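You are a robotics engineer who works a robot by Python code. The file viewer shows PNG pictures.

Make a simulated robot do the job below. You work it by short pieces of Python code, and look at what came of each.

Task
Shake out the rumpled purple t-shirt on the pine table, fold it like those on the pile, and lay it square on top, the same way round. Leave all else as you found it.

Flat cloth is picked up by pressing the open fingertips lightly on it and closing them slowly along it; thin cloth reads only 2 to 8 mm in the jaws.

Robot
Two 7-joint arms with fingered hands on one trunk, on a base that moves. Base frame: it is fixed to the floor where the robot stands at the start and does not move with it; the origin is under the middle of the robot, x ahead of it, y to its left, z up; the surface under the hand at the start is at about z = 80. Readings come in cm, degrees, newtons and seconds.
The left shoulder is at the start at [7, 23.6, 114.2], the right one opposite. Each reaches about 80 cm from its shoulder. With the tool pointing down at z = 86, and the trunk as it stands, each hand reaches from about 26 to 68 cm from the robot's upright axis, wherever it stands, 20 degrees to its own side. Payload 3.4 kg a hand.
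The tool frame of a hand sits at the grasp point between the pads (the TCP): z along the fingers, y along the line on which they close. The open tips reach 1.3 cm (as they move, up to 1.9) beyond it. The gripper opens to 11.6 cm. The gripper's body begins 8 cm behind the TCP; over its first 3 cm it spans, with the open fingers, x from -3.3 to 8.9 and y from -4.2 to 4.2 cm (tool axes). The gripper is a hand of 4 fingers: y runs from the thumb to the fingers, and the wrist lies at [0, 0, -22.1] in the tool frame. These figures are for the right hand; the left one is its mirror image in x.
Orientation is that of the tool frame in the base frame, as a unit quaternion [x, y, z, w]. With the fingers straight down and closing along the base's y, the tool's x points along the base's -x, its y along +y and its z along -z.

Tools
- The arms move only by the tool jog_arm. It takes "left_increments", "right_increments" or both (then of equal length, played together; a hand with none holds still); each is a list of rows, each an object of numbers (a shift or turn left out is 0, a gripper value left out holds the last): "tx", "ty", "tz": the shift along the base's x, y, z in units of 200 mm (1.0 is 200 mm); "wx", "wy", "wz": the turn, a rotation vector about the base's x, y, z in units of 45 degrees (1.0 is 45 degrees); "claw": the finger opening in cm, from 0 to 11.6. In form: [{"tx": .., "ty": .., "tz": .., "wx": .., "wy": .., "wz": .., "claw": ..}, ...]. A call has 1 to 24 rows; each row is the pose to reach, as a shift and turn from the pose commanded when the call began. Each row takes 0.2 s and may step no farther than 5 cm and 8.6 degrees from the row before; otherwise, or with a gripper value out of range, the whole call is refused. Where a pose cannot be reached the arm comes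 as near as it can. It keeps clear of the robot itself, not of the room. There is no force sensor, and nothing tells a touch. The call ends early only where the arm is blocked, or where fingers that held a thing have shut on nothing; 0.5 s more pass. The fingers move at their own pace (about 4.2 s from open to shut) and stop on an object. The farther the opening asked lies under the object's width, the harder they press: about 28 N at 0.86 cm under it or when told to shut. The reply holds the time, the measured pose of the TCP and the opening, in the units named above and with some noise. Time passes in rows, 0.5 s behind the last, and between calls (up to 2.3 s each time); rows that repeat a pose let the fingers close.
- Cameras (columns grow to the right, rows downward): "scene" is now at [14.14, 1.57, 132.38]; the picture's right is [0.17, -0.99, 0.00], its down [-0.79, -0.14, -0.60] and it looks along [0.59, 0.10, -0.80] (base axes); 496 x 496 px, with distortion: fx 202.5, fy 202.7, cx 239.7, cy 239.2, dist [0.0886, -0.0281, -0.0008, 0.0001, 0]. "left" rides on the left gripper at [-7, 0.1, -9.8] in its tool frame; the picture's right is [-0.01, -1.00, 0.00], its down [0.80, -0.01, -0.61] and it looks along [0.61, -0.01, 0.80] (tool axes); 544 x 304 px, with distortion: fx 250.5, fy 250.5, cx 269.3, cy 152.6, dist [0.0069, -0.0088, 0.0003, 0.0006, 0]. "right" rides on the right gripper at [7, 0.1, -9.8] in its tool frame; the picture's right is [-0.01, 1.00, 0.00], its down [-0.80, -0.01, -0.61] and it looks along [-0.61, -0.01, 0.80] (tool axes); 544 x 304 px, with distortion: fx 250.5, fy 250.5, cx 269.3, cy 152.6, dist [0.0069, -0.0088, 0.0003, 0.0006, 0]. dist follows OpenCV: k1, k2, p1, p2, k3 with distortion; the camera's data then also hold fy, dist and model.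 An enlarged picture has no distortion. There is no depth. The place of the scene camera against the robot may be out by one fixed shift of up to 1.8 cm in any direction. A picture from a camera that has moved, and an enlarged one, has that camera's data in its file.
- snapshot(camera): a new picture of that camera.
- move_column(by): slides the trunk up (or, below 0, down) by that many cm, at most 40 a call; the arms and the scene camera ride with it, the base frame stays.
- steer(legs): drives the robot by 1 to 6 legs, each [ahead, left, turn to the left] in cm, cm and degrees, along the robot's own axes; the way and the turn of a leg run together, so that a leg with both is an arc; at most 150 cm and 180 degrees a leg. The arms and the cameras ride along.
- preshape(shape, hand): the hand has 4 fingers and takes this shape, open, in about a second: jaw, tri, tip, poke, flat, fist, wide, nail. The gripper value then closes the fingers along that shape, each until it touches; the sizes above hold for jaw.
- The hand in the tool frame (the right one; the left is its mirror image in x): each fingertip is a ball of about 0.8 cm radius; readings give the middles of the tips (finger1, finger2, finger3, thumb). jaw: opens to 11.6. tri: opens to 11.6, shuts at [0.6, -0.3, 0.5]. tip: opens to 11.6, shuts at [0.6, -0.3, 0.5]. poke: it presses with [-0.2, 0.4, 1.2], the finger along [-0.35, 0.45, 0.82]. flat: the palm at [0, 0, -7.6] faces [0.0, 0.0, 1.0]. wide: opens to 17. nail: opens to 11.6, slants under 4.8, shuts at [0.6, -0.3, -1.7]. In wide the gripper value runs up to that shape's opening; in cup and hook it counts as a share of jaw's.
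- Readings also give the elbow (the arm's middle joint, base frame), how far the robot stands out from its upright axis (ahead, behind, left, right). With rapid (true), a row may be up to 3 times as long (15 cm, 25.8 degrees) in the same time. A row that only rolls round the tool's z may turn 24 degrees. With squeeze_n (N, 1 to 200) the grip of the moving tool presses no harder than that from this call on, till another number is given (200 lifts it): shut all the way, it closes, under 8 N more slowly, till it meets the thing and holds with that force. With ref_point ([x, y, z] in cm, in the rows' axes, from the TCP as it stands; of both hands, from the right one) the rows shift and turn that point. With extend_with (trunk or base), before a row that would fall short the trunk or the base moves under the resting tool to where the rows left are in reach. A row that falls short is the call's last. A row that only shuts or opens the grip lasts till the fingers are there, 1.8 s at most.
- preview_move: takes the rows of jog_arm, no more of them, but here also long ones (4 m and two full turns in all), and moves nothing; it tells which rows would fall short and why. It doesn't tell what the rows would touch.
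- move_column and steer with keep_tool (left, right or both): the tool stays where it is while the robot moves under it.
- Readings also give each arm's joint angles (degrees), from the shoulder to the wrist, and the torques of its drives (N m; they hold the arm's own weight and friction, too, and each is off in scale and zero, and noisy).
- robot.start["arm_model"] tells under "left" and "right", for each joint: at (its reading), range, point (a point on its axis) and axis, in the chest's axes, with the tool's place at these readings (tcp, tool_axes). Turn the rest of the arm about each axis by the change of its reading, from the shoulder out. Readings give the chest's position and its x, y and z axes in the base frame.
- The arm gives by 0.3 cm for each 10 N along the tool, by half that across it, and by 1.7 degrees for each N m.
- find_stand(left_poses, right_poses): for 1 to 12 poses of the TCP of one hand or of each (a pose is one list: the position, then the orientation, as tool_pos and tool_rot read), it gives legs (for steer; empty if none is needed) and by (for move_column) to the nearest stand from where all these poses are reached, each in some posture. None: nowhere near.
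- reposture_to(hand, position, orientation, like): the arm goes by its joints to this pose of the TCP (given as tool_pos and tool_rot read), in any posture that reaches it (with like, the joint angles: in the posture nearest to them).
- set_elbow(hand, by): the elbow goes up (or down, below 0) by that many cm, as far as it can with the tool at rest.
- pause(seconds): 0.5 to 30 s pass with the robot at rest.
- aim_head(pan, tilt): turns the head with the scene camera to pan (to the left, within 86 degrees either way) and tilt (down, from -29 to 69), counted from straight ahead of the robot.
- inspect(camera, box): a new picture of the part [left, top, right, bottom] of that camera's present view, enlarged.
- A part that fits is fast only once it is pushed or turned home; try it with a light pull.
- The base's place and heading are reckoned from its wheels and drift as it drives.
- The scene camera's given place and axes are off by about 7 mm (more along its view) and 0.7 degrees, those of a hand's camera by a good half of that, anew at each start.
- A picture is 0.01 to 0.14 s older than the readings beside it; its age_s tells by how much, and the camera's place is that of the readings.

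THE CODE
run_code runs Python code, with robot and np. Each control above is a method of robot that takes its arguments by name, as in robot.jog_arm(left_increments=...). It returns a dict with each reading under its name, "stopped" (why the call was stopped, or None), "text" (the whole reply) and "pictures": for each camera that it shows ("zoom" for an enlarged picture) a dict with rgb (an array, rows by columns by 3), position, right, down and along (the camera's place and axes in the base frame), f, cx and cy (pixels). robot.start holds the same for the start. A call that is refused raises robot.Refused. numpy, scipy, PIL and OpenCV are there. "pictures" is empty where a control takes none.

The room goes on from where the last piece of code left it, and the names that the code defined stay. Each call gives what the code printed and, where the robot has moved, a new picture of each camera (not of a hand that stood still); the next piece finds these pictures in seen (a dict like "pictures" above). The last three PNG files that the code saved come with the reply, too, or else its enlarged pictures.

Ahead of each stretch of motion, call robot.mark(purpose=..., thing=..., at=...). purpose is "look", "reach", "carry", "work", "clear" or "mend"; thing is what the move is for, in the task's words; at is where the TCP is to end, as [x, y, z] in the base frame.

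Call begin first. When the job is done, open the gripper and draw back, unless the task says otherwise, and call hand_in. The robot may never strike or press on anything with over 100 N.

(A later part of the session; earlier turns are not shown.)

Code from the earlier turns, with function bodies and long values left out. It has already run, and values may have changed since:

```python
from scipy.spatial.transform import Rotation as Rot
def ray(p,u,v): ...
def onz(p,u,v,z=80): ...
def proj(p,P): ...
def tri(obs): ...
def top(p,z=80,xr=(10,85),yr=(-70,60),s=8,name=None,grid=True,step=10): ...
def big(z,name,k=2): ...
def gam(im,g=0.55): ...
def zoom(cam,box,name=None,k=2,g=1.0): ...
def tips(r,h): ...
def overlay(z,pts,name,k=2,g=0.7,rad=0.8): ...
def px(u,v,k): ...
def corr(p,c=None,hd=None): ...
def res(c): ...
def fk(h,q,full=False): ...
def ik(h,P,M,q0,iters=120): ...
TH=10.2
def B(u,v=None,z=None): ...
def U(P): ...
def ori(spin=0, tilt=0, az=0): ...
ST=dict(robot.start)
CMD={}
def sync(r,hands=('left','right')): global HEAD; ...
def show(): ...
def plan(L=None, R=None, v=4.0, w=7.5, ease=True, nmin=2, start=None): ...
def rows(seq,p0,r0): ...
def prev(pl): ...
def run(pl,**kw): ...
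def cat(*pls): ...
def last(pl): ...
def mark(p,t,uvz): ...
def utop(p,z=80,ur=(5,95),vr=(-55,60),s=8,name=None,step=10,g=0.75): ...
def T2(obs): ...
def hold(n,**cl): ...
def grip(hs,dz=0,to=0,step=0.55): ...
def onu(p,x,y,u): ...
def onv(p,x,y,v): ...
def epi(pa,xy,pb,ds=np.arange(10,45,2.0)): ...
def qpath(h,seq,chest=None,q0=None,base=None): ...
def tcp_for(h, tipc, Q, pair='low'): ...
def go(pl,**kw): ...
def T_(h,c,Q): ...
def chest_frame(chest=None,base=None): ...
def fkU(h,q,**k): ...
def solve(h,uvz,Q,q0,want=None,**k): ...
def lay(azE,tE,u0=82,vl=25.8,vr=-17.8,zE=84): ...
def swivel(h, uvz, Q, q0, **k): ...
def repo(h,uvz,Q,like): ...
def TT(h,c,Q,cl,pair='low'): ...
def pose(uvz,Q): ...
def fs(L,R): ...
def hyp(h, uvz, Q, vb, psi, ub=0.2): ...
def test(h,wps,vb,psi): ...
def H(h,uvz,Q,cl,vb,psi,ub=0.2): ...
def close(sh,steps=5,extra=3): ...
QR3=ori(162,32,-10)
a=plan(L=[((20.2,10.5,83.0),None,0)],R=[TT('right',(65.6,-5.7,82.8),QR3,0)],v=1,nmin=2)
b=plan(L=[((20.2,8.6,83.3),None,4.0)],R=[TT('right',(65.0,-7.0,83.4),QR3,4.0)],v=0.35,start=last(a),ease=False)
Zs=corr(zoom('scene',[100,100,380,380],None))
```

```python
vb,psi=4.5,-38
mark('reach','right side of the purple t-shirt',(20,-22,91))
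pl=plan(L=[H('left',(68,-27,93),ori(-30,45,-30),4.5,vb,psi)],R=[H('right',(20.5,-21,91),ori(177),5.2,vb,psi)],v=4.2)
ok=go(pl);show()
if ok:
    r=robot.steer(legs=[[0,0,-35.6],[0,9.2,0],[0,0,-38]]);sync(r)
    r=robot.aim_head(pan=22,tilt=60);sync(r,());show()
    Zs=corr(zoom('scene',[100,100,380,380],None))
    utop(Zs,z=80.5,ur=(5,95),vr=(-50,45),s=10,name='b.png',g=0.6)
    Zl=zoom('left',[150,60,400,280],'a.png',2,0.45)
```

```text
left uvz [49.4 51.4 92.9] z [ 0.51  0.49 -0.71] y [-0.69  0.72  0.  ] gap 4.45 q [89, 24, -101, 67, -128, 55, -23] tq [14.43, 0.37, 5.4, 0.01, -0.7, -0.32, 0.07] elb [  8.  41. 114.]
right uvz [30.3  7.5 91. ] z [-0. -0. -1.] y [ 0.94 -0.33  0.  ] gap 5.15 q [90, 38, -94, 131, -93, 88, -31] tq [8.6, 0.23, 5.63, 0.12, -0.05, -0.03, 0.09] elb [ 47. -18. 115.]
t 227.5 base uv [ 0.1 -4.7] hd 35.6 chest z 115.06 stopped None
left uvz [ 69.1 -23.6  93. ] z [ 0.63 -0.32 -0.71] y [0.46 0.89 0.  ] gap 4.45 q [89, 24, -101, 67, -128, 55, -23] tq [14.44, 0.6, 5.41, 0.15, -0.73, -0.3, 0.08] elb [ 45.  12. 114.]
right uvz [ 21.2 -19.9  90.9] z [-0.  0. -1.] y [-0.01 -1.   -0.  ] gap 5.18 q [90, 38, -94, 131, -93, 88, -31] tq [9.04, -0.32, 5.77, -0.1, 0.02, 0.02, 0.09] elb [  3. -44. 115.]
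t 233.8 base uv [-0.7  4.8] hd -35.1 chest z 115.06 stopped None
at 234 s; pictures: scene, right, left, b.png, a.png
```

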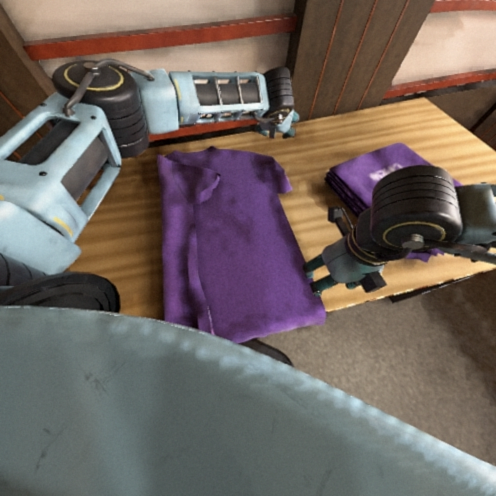

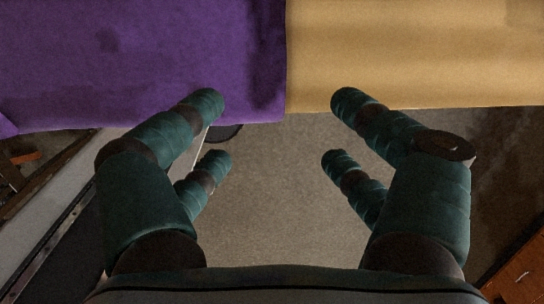

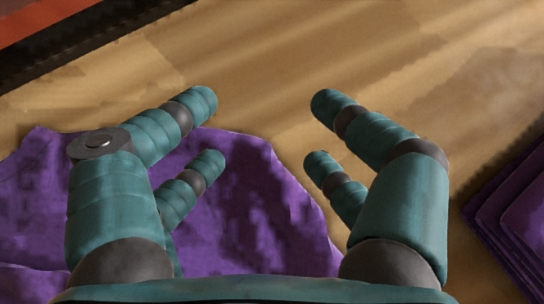

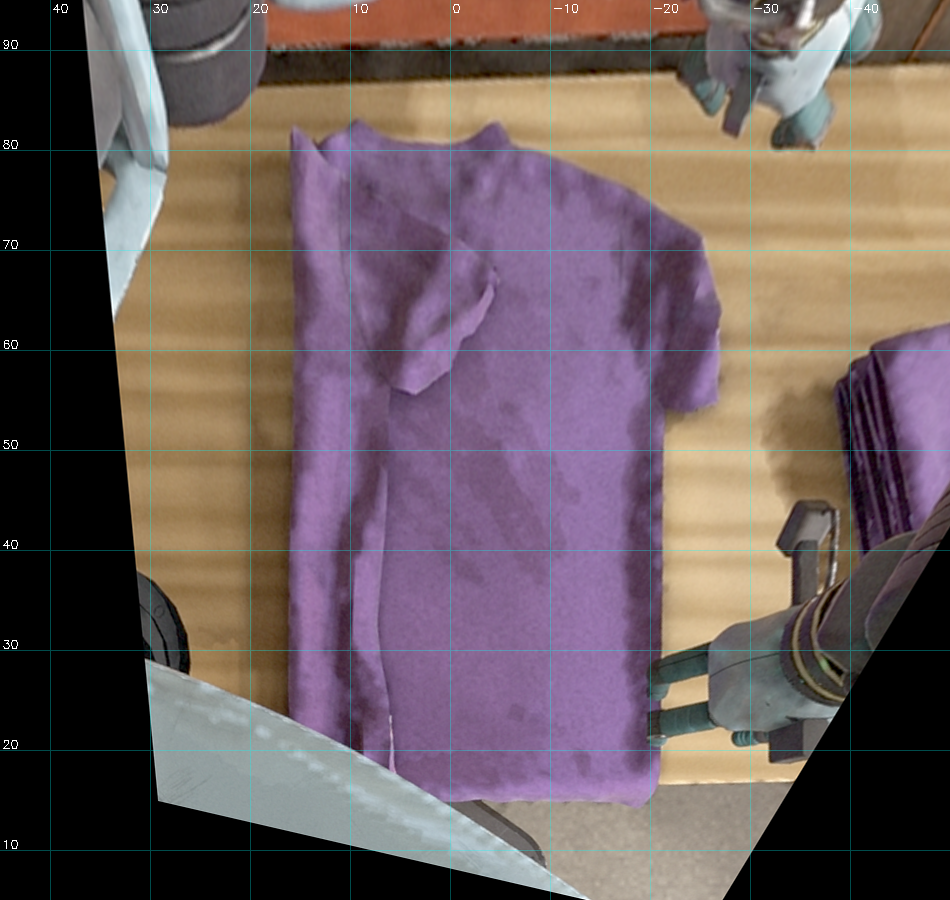

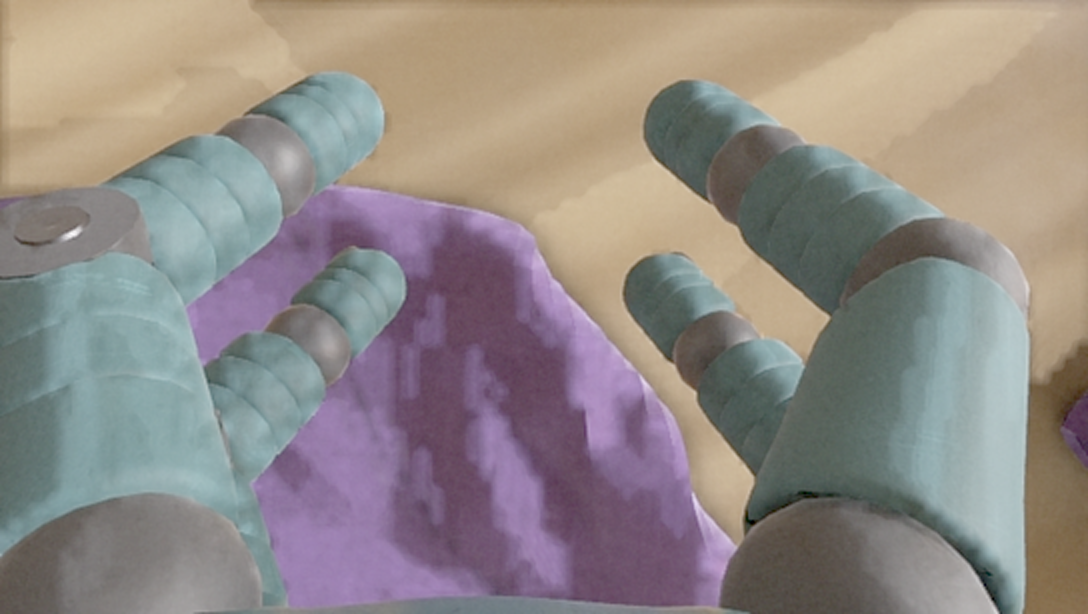

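```python
Zr=zoom('right',[150,0,400,160])
R0=seen['right']
print('seam',U(onz(R0,287,30,80.6)).round(1),U(onz(R0,287,90,80.6)).round(1),'corner',U(onz(R0,283,120,80.3)).round(1),'table edge',U(onz(R0,320,111,80.1)).round(1))
print('vertex',U(onz(Zl,*px(533,235,2),81.2)).round(1),'tuck',U(onz(Zl,*px(600,340,2),81.2)).round(1),U(onz(Zl,*px(675,420,2),81.2)).round(1))
```

```text
seam [ 24.3 -21.3  80.6] [ 19.6 -21.5  80.6] corner [ 16.5 -21.2  80.3] table edge [ 17.3 -24.6  80.1]
vertex [ 70.8 -24.5  81.2] tuck [ 66.6 -24.9  81.2] [ 63.2 -25.9  81.2]
at 234 s; pictures: 260_zoom.png
```

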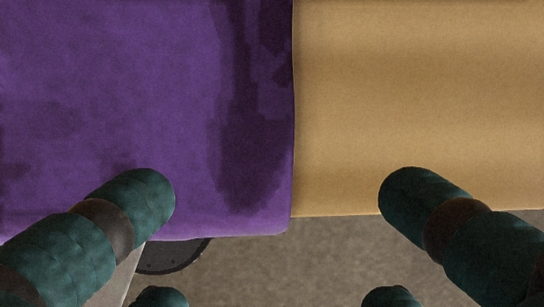

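```python
QL=ori(-18,45,-18);QR=ori(180)
mark('reach','right side of the purple t-shirt',(20.6,-19.2,81.2))
ok=go(plan(L=[TT('left',(68,-24.0,85),QL,4.3),TT('left',(68,-24.0,80.8),QL,4.3)],R=[((20.6,-19.1,85),QR,4.7),((20.6,-19.1,81.2),QR,4.7)],v=2));show()
print(U(tips(ST,'left')).round(2),U(tips(ST,'right')).round(2))
Zl=zoom('left',[150,60,400,280],'a.png',2,0.45);Zr=zoom('right',[150,40,400,260],'b.png',2,0.5)
```

```text
left uvz [ 68.9 -24.3  82.6] z [ 0.67 -0.22 -0.71] y [0.31 0.95 0.  ] gap 4.28 q [78, 11, -104, 47, -136, 51, -11] tq [12.16, 0.4, 3.06, 0.32, -0.06, 0.01, 0.03] elb [ 42.   7. 109.]
right uvz [ 20.5 -19.1  81.5] z [ 0.01  0.   -1.  ] y [ 0. -1. -0.] gap 4.62 q [80, 36, -104, 128, -110, 79, -30] tq [6.92, 0.4, 3.61, 0.69, 0.05, 0.11, 0.01] elb [  3. -43. 110.]
t 235.9 base uv [-0.7  4.8] hd -35.1 chest z 115.09 stopped None
[[ 71.41 -22.09  83.63]
 [ 68.83 -21.23  80.95]
 [ 67.04 -26.72  80.95]
 [ 69.5  -27.58  83.57]] [[ 22.47 -22.29  81.02]
 [ 18.68 -22.18  81.  ]
 [ 18.63 -15.95  81.02]
 [ 22.46 -15.99  80.99]]
at 236 s; pictures: scene, right, left, a.png, b.png
```

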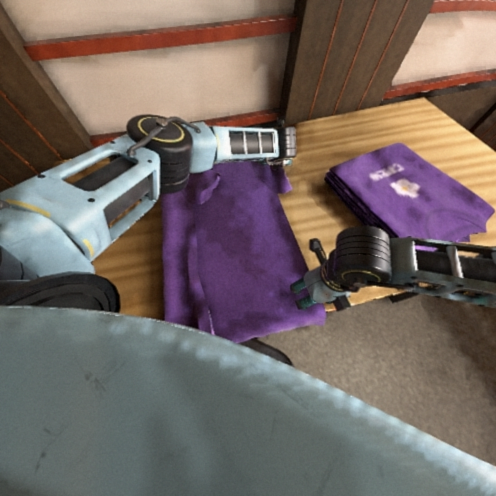

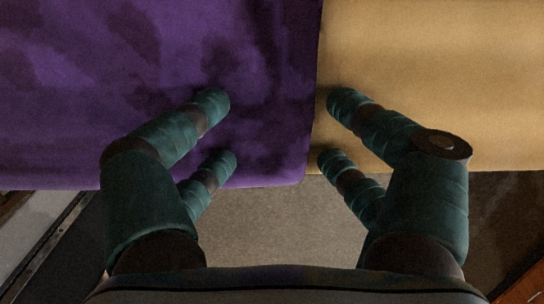

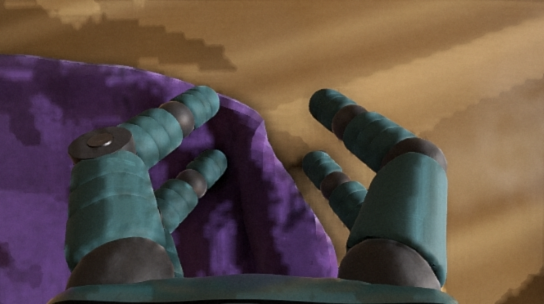

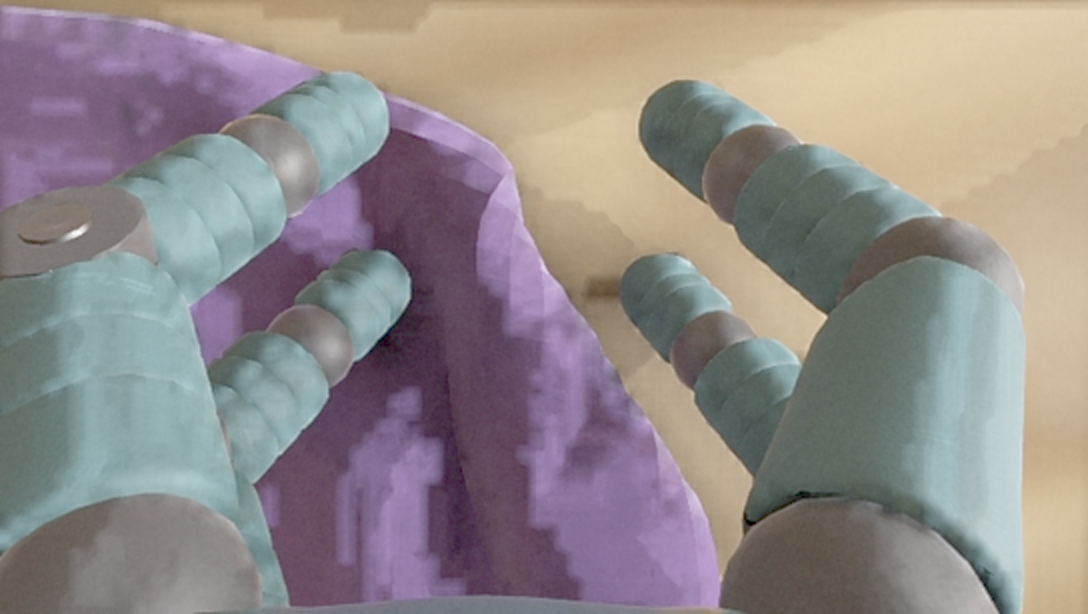

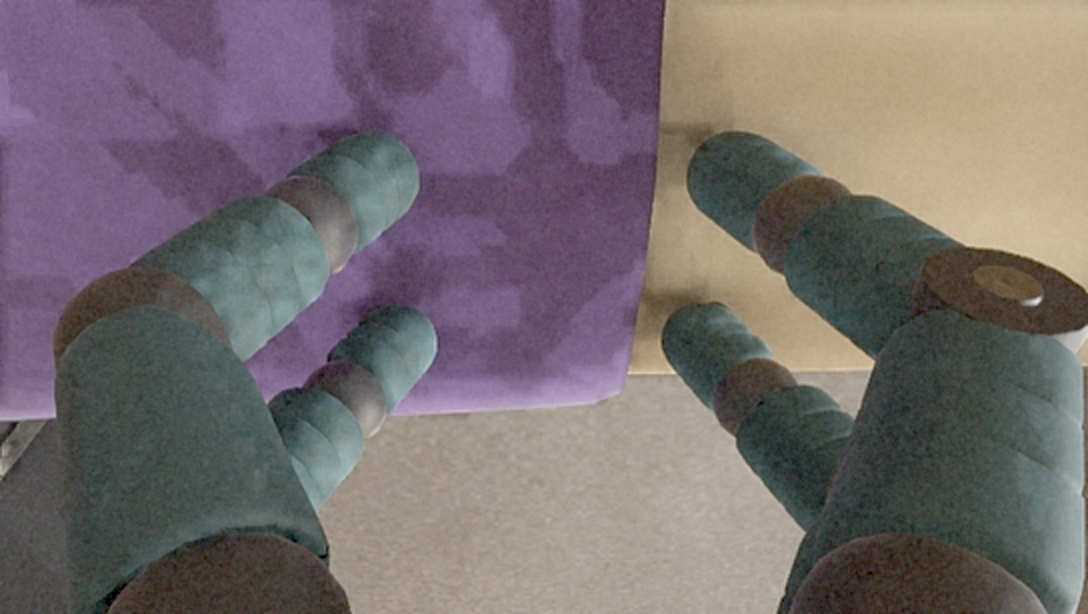

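```python
close({'left':(0.1,0.4,-0.05),'right':(0,0.6,-0.1)},steps=10,extra=3);show();print(ST['left_fingertips'],ST['right_fingertips'])
Zl=zoom('left',[150,60,400,280],'a.png',2,0.45);Zr=zoom('right',[150,40,400,260],'b.png',2,0.5)
```

```text
left uvz [ 69.1 -23.9  82.6] z [ 0.67 -0.22 -0.71] y [ 0.31  0.95 -0.  ] gap 0.67 q [78, 13, -104, 49, -136, 51, -10] tq [11.96, 0.71, 2.93, 0.31, -0.16, 0.02, 0.07] elb [ 43.   7. 109.]
right uvz [ 20.6 -18.5  81.3] z [ 0.01 -0.   -1.  ] y [ 0. -1.  0.] gap 0.95 q [79, 34, -104, 128, -110, 80, -29] tq [7.13, 0.04, 3.41, 0.85, 0.12, 0.15, 0.06] elb [  4. -43. 110.]
t 247.0 base uv [-0.7  4.8] hd -35.1 chest z 115.07 stopped None
[[-1.85, 0.3, 0.25], [1.89, 0.79, 0.31], [1.9, -0.86, 0.29], [-1.9, -0.56, 0.16]] [[1.9, 0.68, 0.31], [-2.01, 0.95, 0.28], [-1.94, -0.76, 0.3], [2.0, -0.87, 0.29]]
at 249 s; pictures: scene, right, left, a.png, b.png
```

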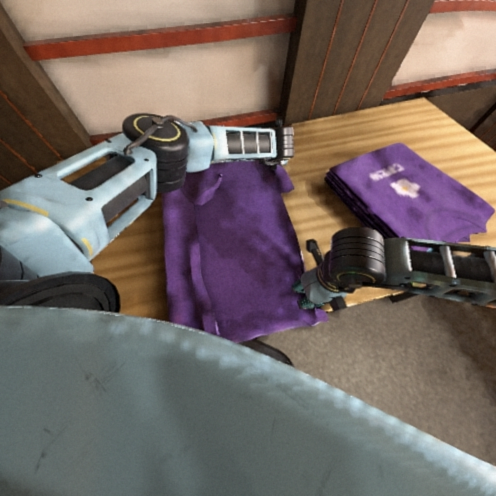

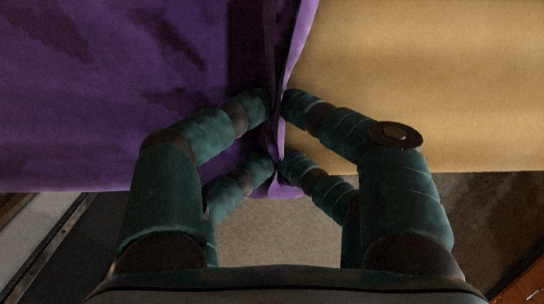

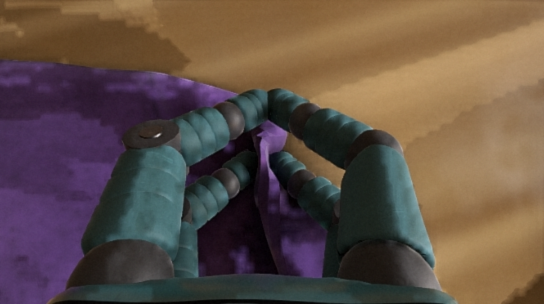

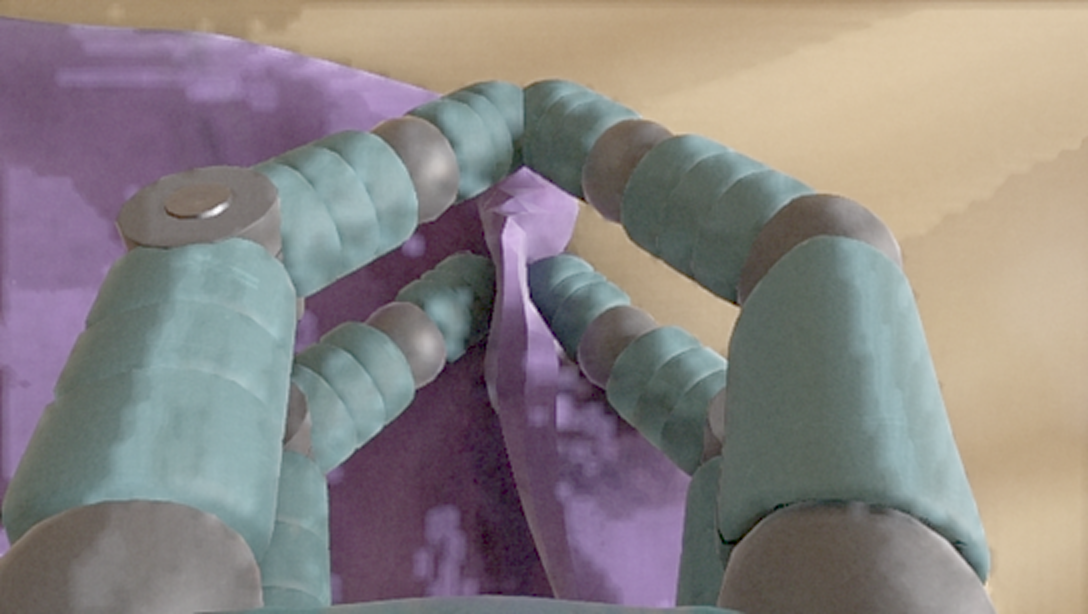

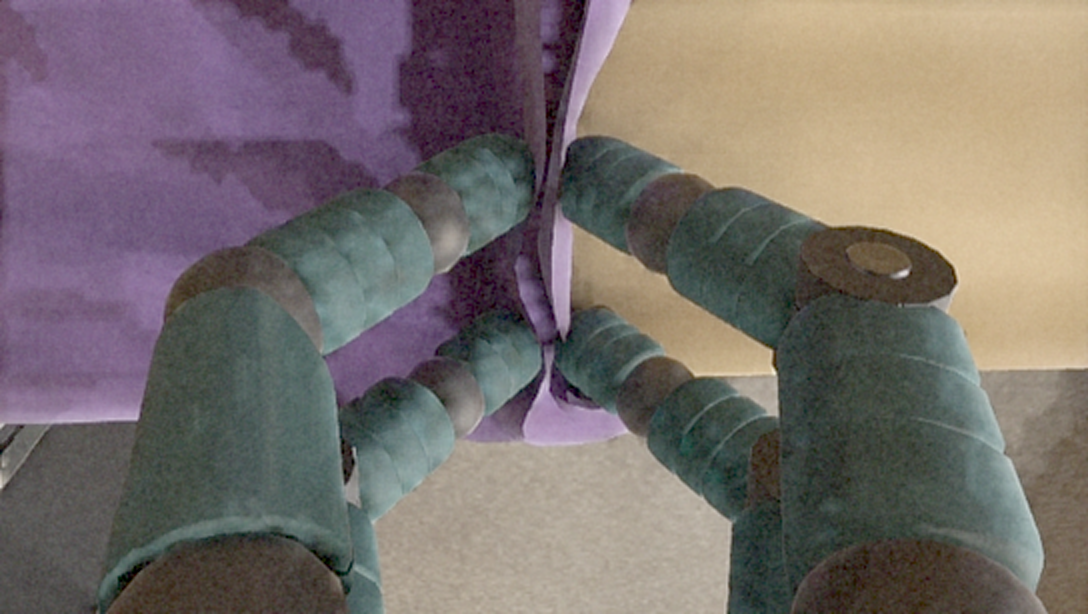

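```python
mark('work','fold the right side of the purple t-shirt',(20.6,-9,83))
QL2=ori(-8,40,-8);QL3=ori(0,35,0)
ok=go(plan(L=[TT('left',(68.1,-21,85.5),QL,0),TT('left',(68.1,-12.5,89),QL2,0),TT('left',(68.1,-5.5,87),QL3,0),TT('left',(68.1,-3.0,83.5),QL3,0)],
           R=[((20.6,-17.6,83.8),None,0),((20.6,-13.5,86.3),None,0),((20.6,-10.3,85.3),None,0),((20.6,-9.0,83.0),None,0)],v=1.9));show()
Zs=corr(zoom('scene',[100,100,380,380],'a.png',2,0.6))
utop(Zs,z=80.8,ur=(5,95),vr=(-50,45),s=10,name='b.png',g=0.6)
```

```text
left uvz [69.4 -2.9 84.9] z [ 0.58 -0.   -0.82] y [-0.  1. -0.] gap 0.0 q [85, 50, -104, 89, -130, 66, -1] tq [11.83, 1.19, 6.03, 0.35, -0.64, -0.14, 0.03] elb [ 46.  24. 113.]
right uvz [20.7 -8.9 83. ] z [ 0. -0. -1.] y [ 0. -1.  0.] gap 0.95 q [78, 15, -102, 125, -108, 85, -13] tq [8.78, -0.44, 5.8, 1.38, 0.01, 0.05, 0.07] elb [ 11. -38. 109.]
t 254.1 base uv [-0.7  4.8] hd -35.1 chest z 115.07 stopped None
at 254 s; pictures: scene, right, left, a.png, b.png
```

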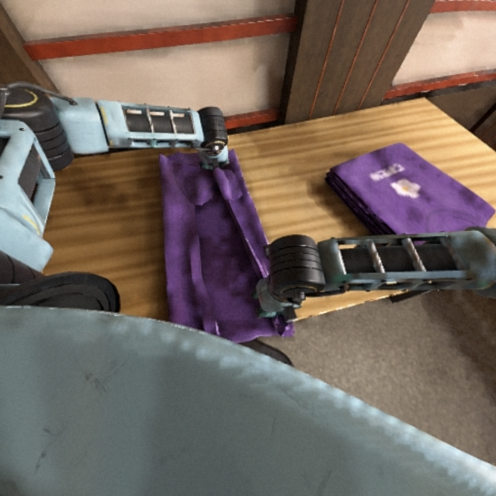

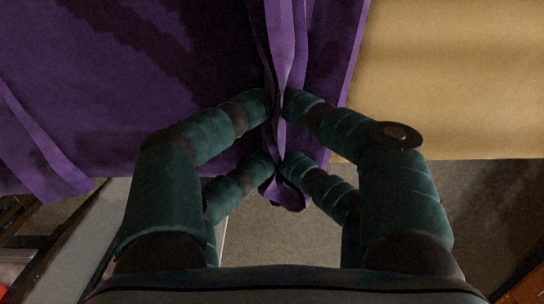

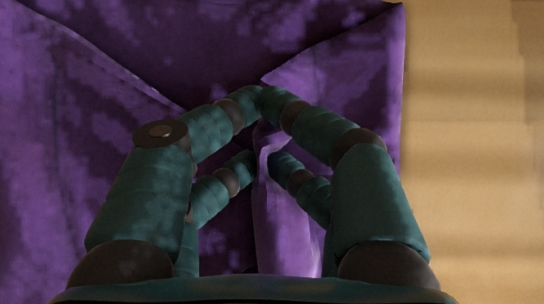

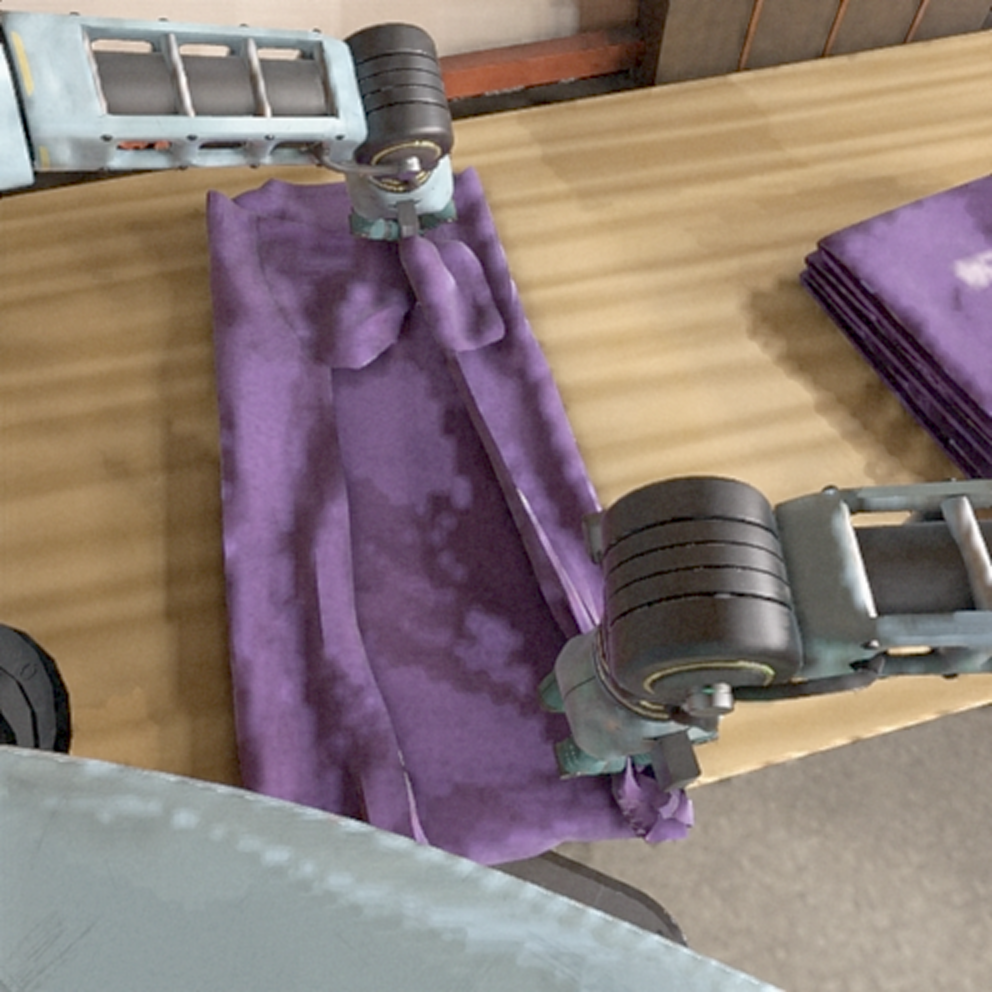

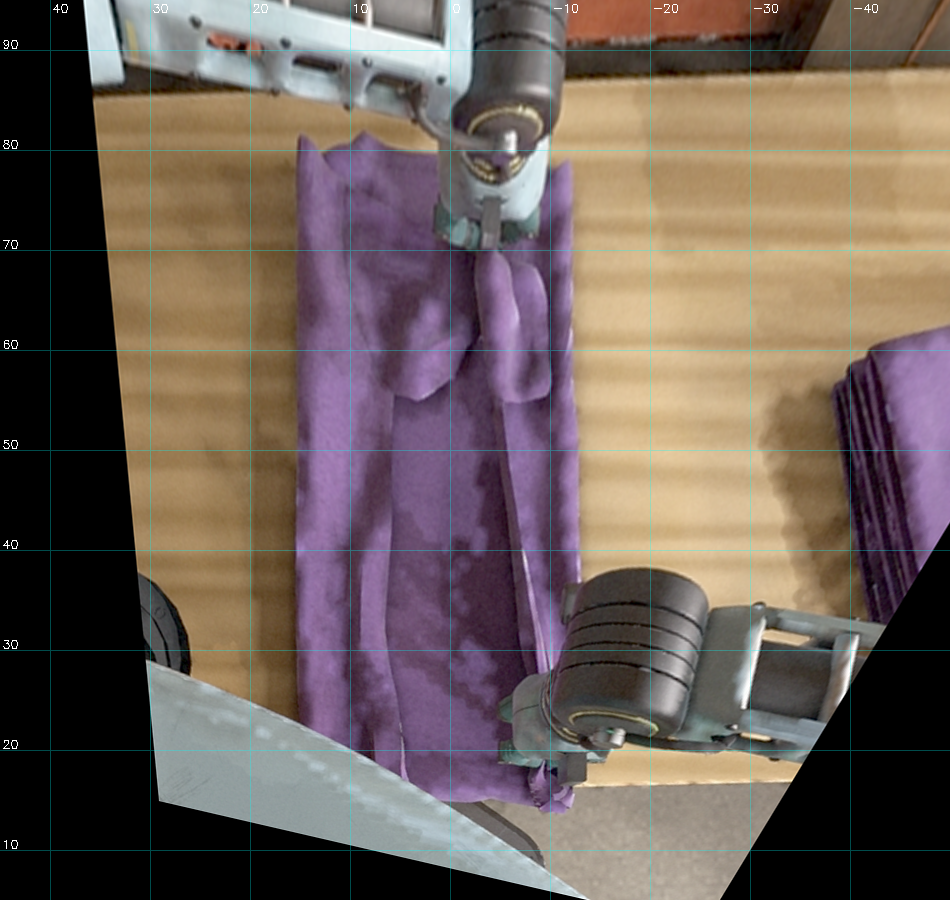

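```python
mark('clear','right side of the purple t-shirt',(22,-5,90))
b=plan(L=[TT('left',(68.1,-2.2,83.8),QL3,4.2)],R=[((20.6,-7.2,83.2),None,4.0)],v=0.3,ease=False)
c=plan(L=[TT('left',(67.8,-3,86),QL3,4.2),TT('left',(66.5,-6,90),QL3,4.2),TT('left',(65,-8,91),QL3,4.2)],R=[((20.8,-4.5,83.3),None,4),((21.3,-3.2,85.5),None,4),((24,-10,92),None,4)],v=1.8,start=last(b))
ok=go(cat(b,c));show()
Zs=corr(zoom('scene',[130,120,350,360],'a.png',2,0.6))
Zl=zoom('left',[130,40,420,290],'b.png',2,0.45)
Zr=zoom('right',[100,0,420,200],'c.png',2,0.45)
```

```text
left uvz [66.3 -7.9 92.4] z [ 0.58 -0.   -0.82] y [-0.  1. -0.] gap 4.12 q [91, 44, -100, 92, -125, 78, -1] tq [12.63, 0.96, 6.16, 0.68, -0.8, 0.01, 0.1] elb [ 46.  22. 115.]
right uvz [ 24. -10.  92.] z [ 0. -0. -1.] y [ 0. -1.  0.] gap 3.86 q [84, 15, -88, 122, -94, 94, -18] tq [9.75, -0.44, 6.24, 0.25, 0.02, 0.13, 0.11] elb [ 12. -38. 112.]
t 258.4 base uv [-0.7  4.8] hd -35.1 chest z 115.07 stopped None
at 258 s; pictures: scene, right, left, a.png, b.png, c.png
```

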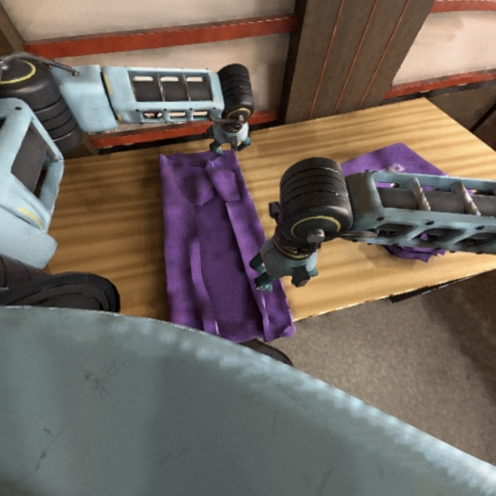

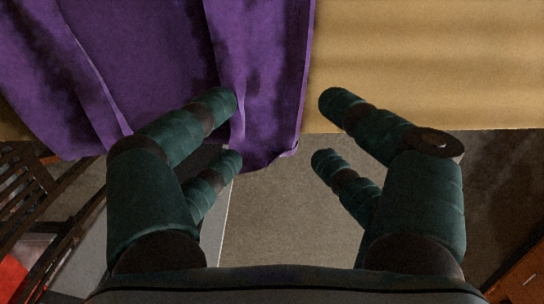

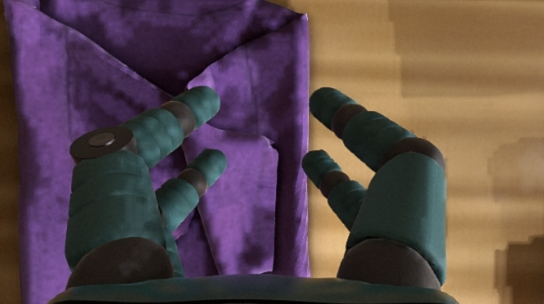

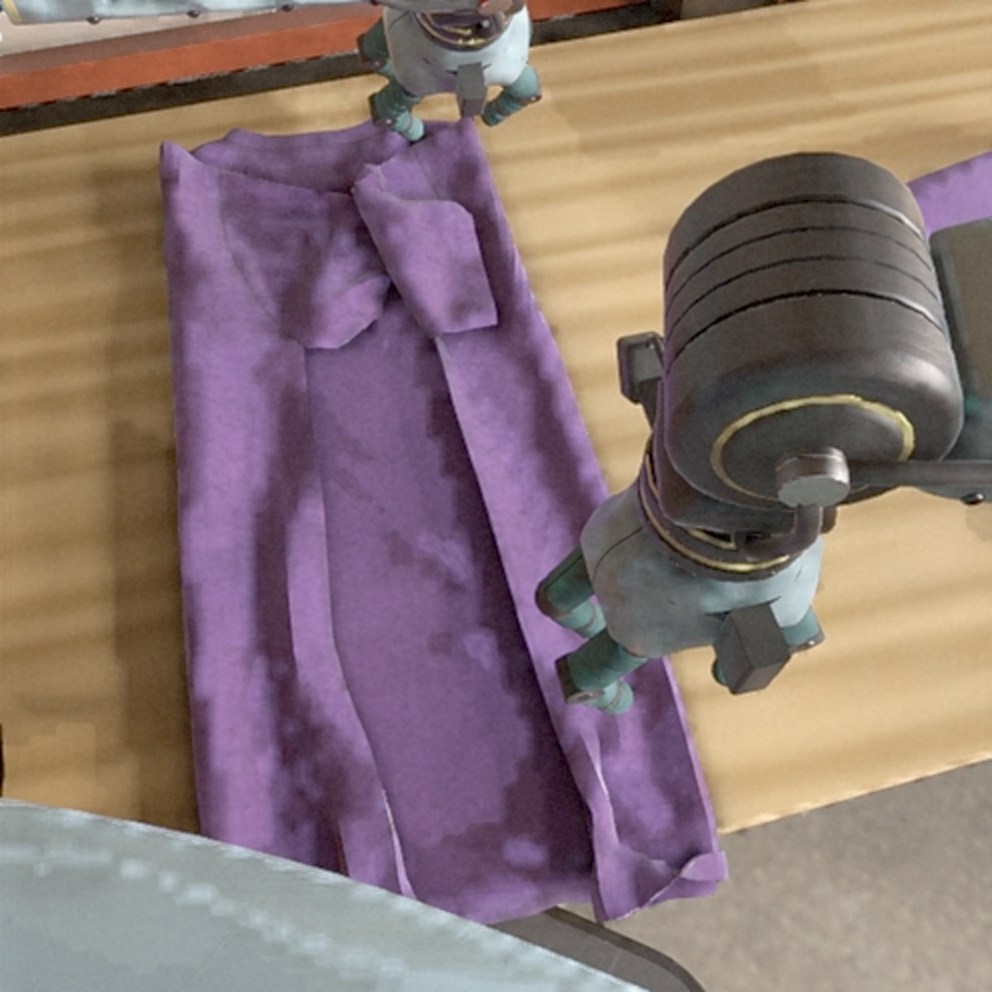

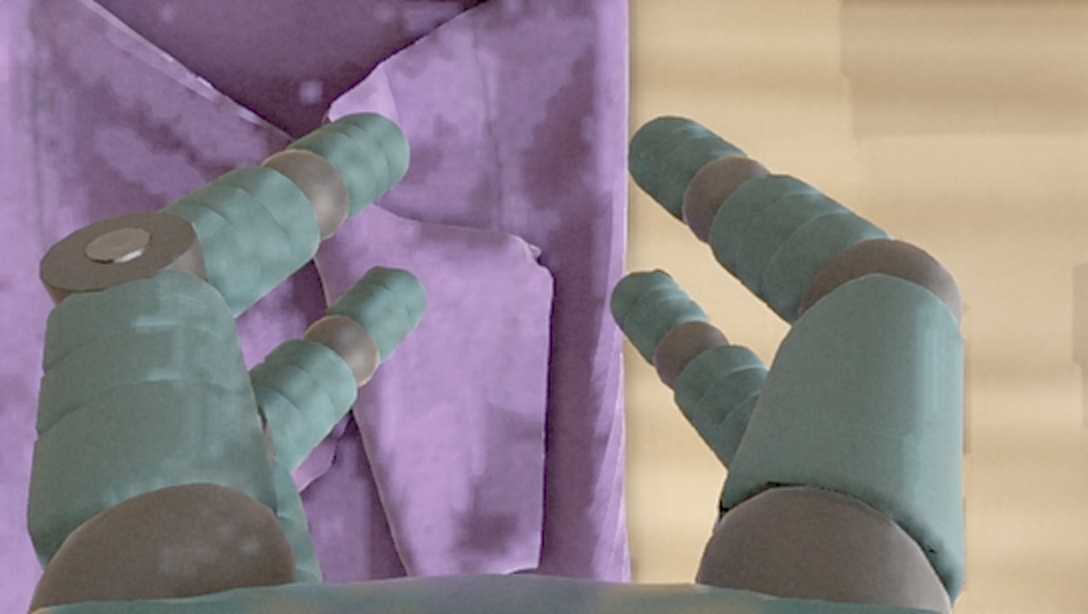

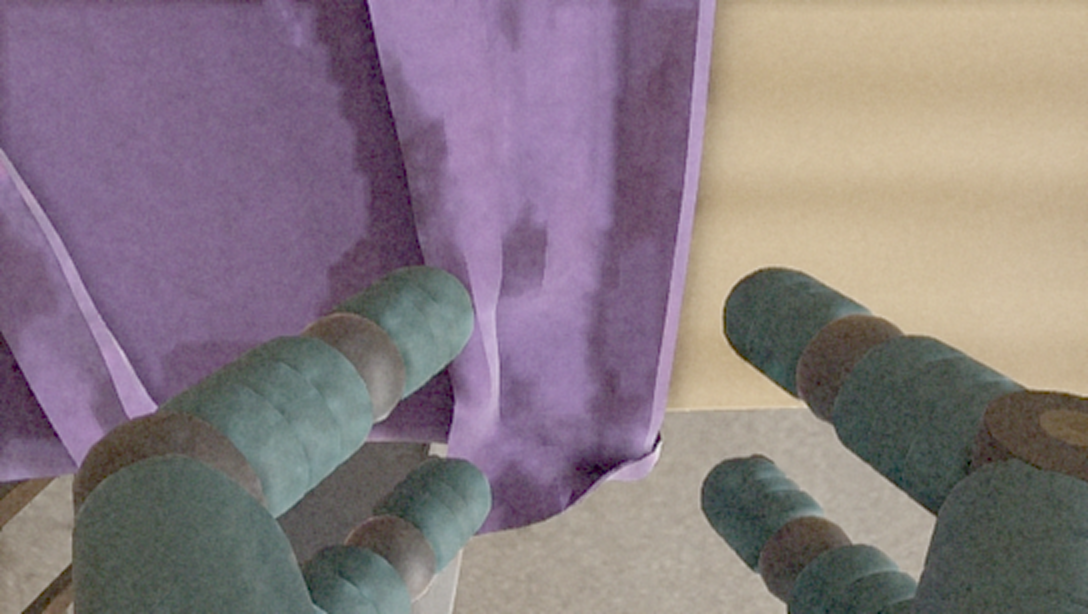

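```python
def drive(ub,vb,psi,**kw):
    b=ST['robot x, y, heading'];b0=U([b[0],b[1],0]);h0=b[2]-TH
    d=Rot.from_euler('z',-psi,degrees=True).apply([ub-b0[0],vb-b0[1],0]);legs=[]
    if abs(psi-h0)>0.7:legs.append([0,0,float(psi-h0)])
    else: d=Rot.from_euler('z',-h0,degrees=True).apply([ub-b0[0],vb-b0[1],0])
    legs.append([float(d[0]),float(d[1]),0])
    r=robot.steer(legs=legs,**kw);sync(r);return r
ub,vb,psi=-27,1.4,0
QH=ori(90,30,0)
mark('reach','hem of the purple t-shirt',(15,11.5,92))
pl=plan(L=[H('left',(15,12,93),QH,5,vb,psi,ub)],R=[H('right',(15,-9.2,93),QH,5,vb,psi,ub)],v=4.2)
ok=go(pl);show()
if ok:
    drive(ub,vb,psi)
    r=robot.aim_head(pan=0,tilt=50);sync(r,());show()
    Zs=corr(zoom('scene',[130,120,350,340],'a.png',2,0.6))
    utop(Zs,z=80.8,ur=(5,95),vr=(-50,45),s=10,name='b.png',g=0.6)
```

```text
left uvz [ 39.7 -10.7  93.1] z [ 0.41 -0.28 -0.87] y [-0.71  0.5  -0.5 ] gap 4.9 q [82, 45, -89, 136, -127, 92, 91] tq [9.04, 0.41, 5.15, 1.2, -0.67, -0.04, 0.05] elb [ 46.  22. 112.]
right uvz [ 27.5 -28.   93. ] z [ 0.41 -0.28 -0.87] y [-0.71  0.5  -0.5 ] gap 4.9 q [75, 45, -82, 137, -130, 95, 87] tq [8.85, 0.23, 5.71, 0.6, -0.43, 0.12, 0.03] elb [ -1. -45. 110.]
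t 262.7 base uv [-0.7  4.8] hd -35.1 chest z 115.07 stopped None
left uvz [14.7 11.5 93. ] z [ 0.5  -0.01 -0.87] y [-0.87  0.01 -0.5 ] gap 4.9 q [82, 45, -89, 136, -127, 92, 91] tq [8.93, 0.85, 5.08, 1.4, -0.67, -0.04, 0.07] elb [  2.  42. 112.]
right uvz [14.5 -9.7 93. ] z [ 0.5  -0.01 -0.87] y [-0.87  0.01 -0.5 ] gap 4.9 q [75, 45, -82, 137, -130, 95, 87] tq [8.79, 0.17, 5.61, 0.67, -0.43, 0.06, 0.06] elb [  0. -40. 110.]
t 268.2 base uv [-27.    1.9] hd -0.6 chest z 115.07 stopped None
at 268 s; pictures: scene, right, left, a.png, b.png
```

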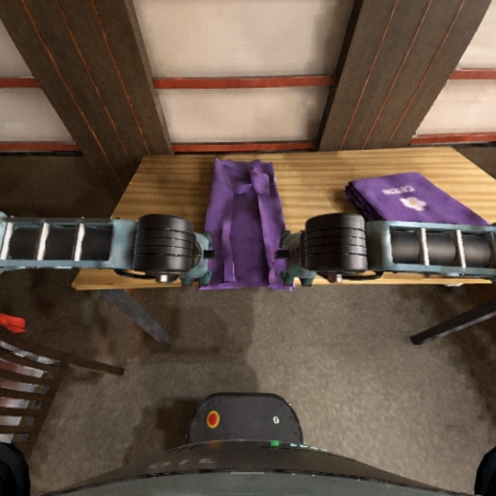

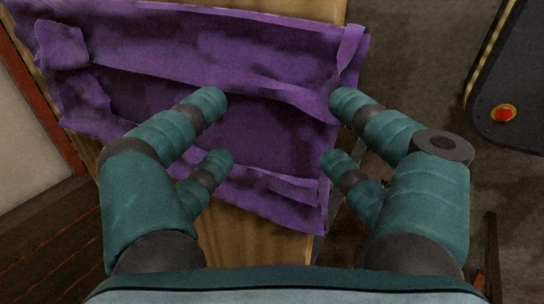

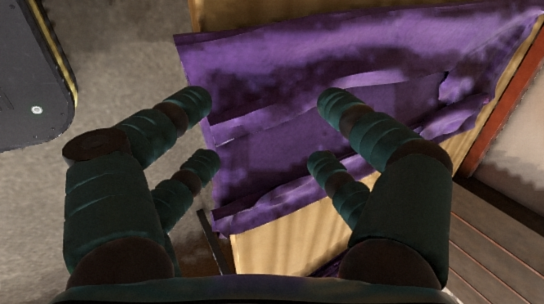

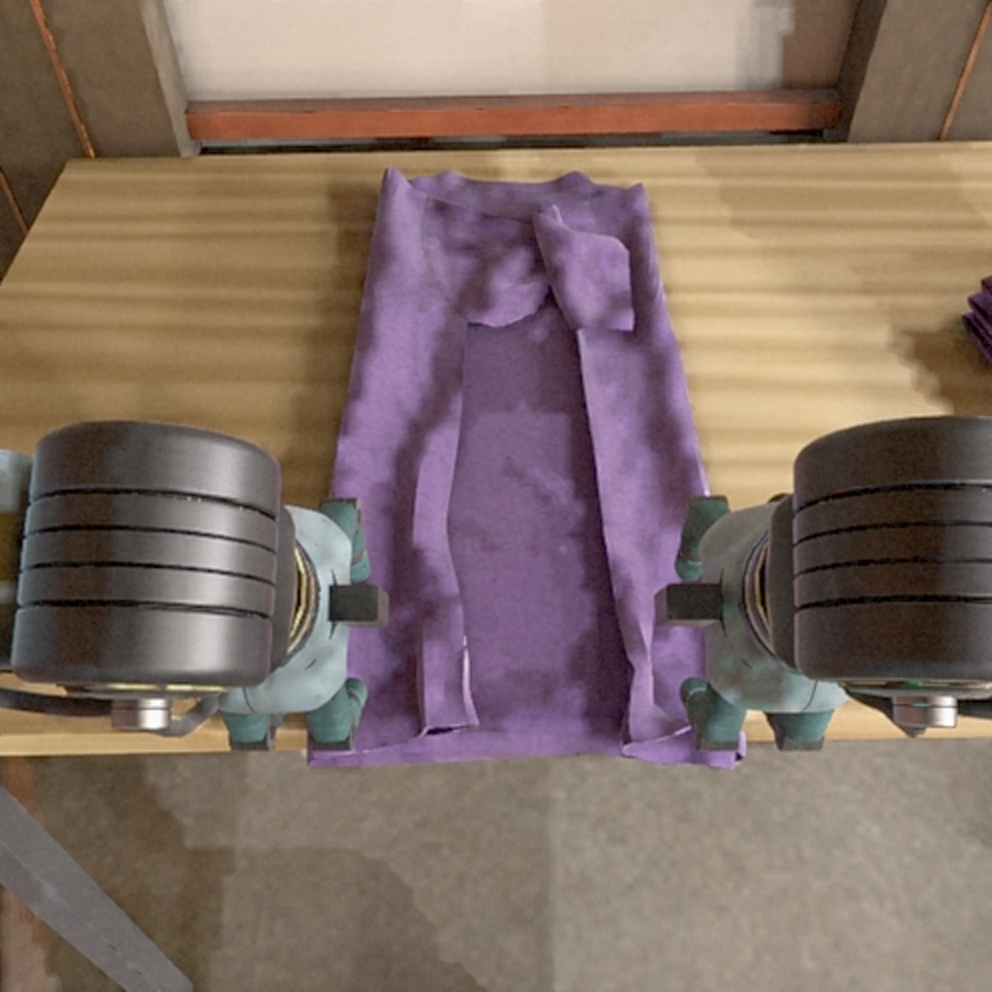

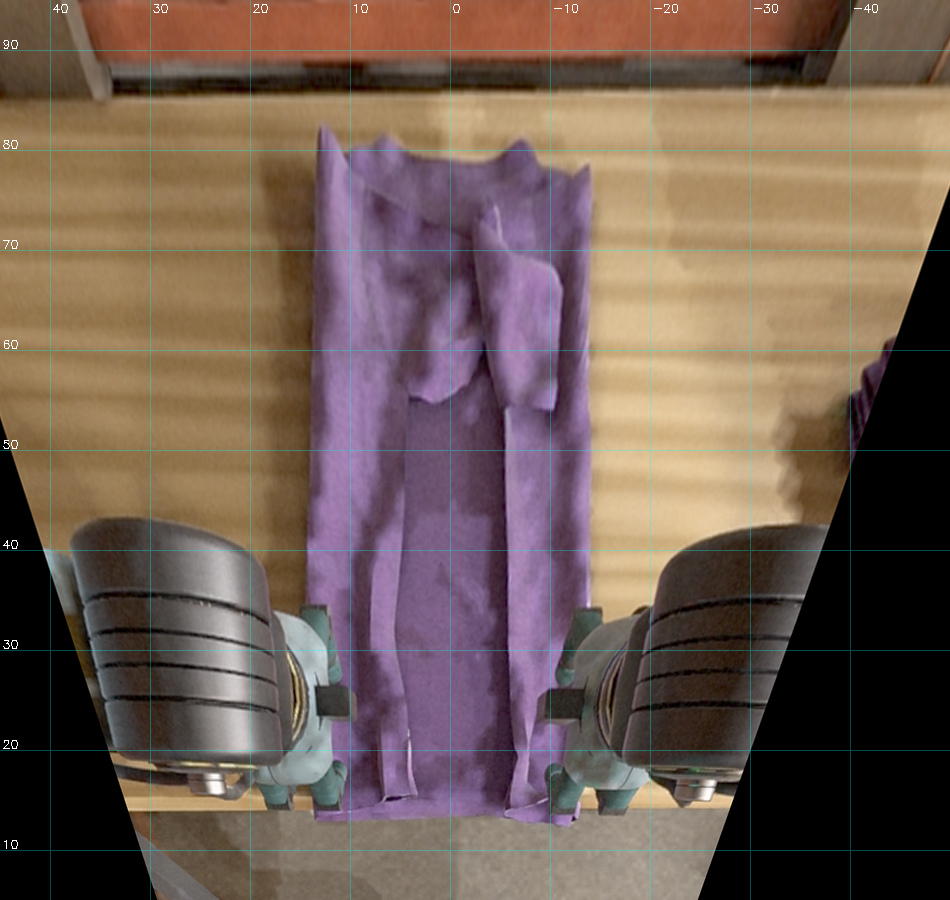

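```python
R0,L0=seen['right'],seen['left']
Zr=zoom('right',[290,0,400,130],'a.png',2,0.5);Zl=zoom('left',[150,15,260,160],'b.png',2,0.5)
ZH=corr(zoom('scene',[190,255,305,305],'c.png',2,0.5))
c=corr(seen['scene'])
print('edge R',U(onz(R0,345-11,12,80.1)).round(1),U(onz(R0,310-11,260,80.1)).round(1),'edge L',U(onz(L0,191+8,15,80.1)).round(1),U(onz(L0,234+8,260,80.1)).round(1),'scene',U(onz(c,120,288.5,80.1)).round(1),U(onz(c,340,285,80.1)).round(1))
print('hem corners',U(onz(L0,174+8,35,80.3)).round(1),U(onz(R0,370-11,30,80.3)).round(1))
```

```text
edge R [ 16.1 -13.6  80.1] [16.9 22.2 80.1] edge L [15.9 15.4 80.1] [ 16.8 -20.5  80.1] scene [14.3 35.1 80.1] [ 14.3 -25.5  80.1]
hem corners [14.4 14.2 80.3] [ 14.  -12.6  80.3]
at 268 s; pictures: a.png, b.png, c.png
```

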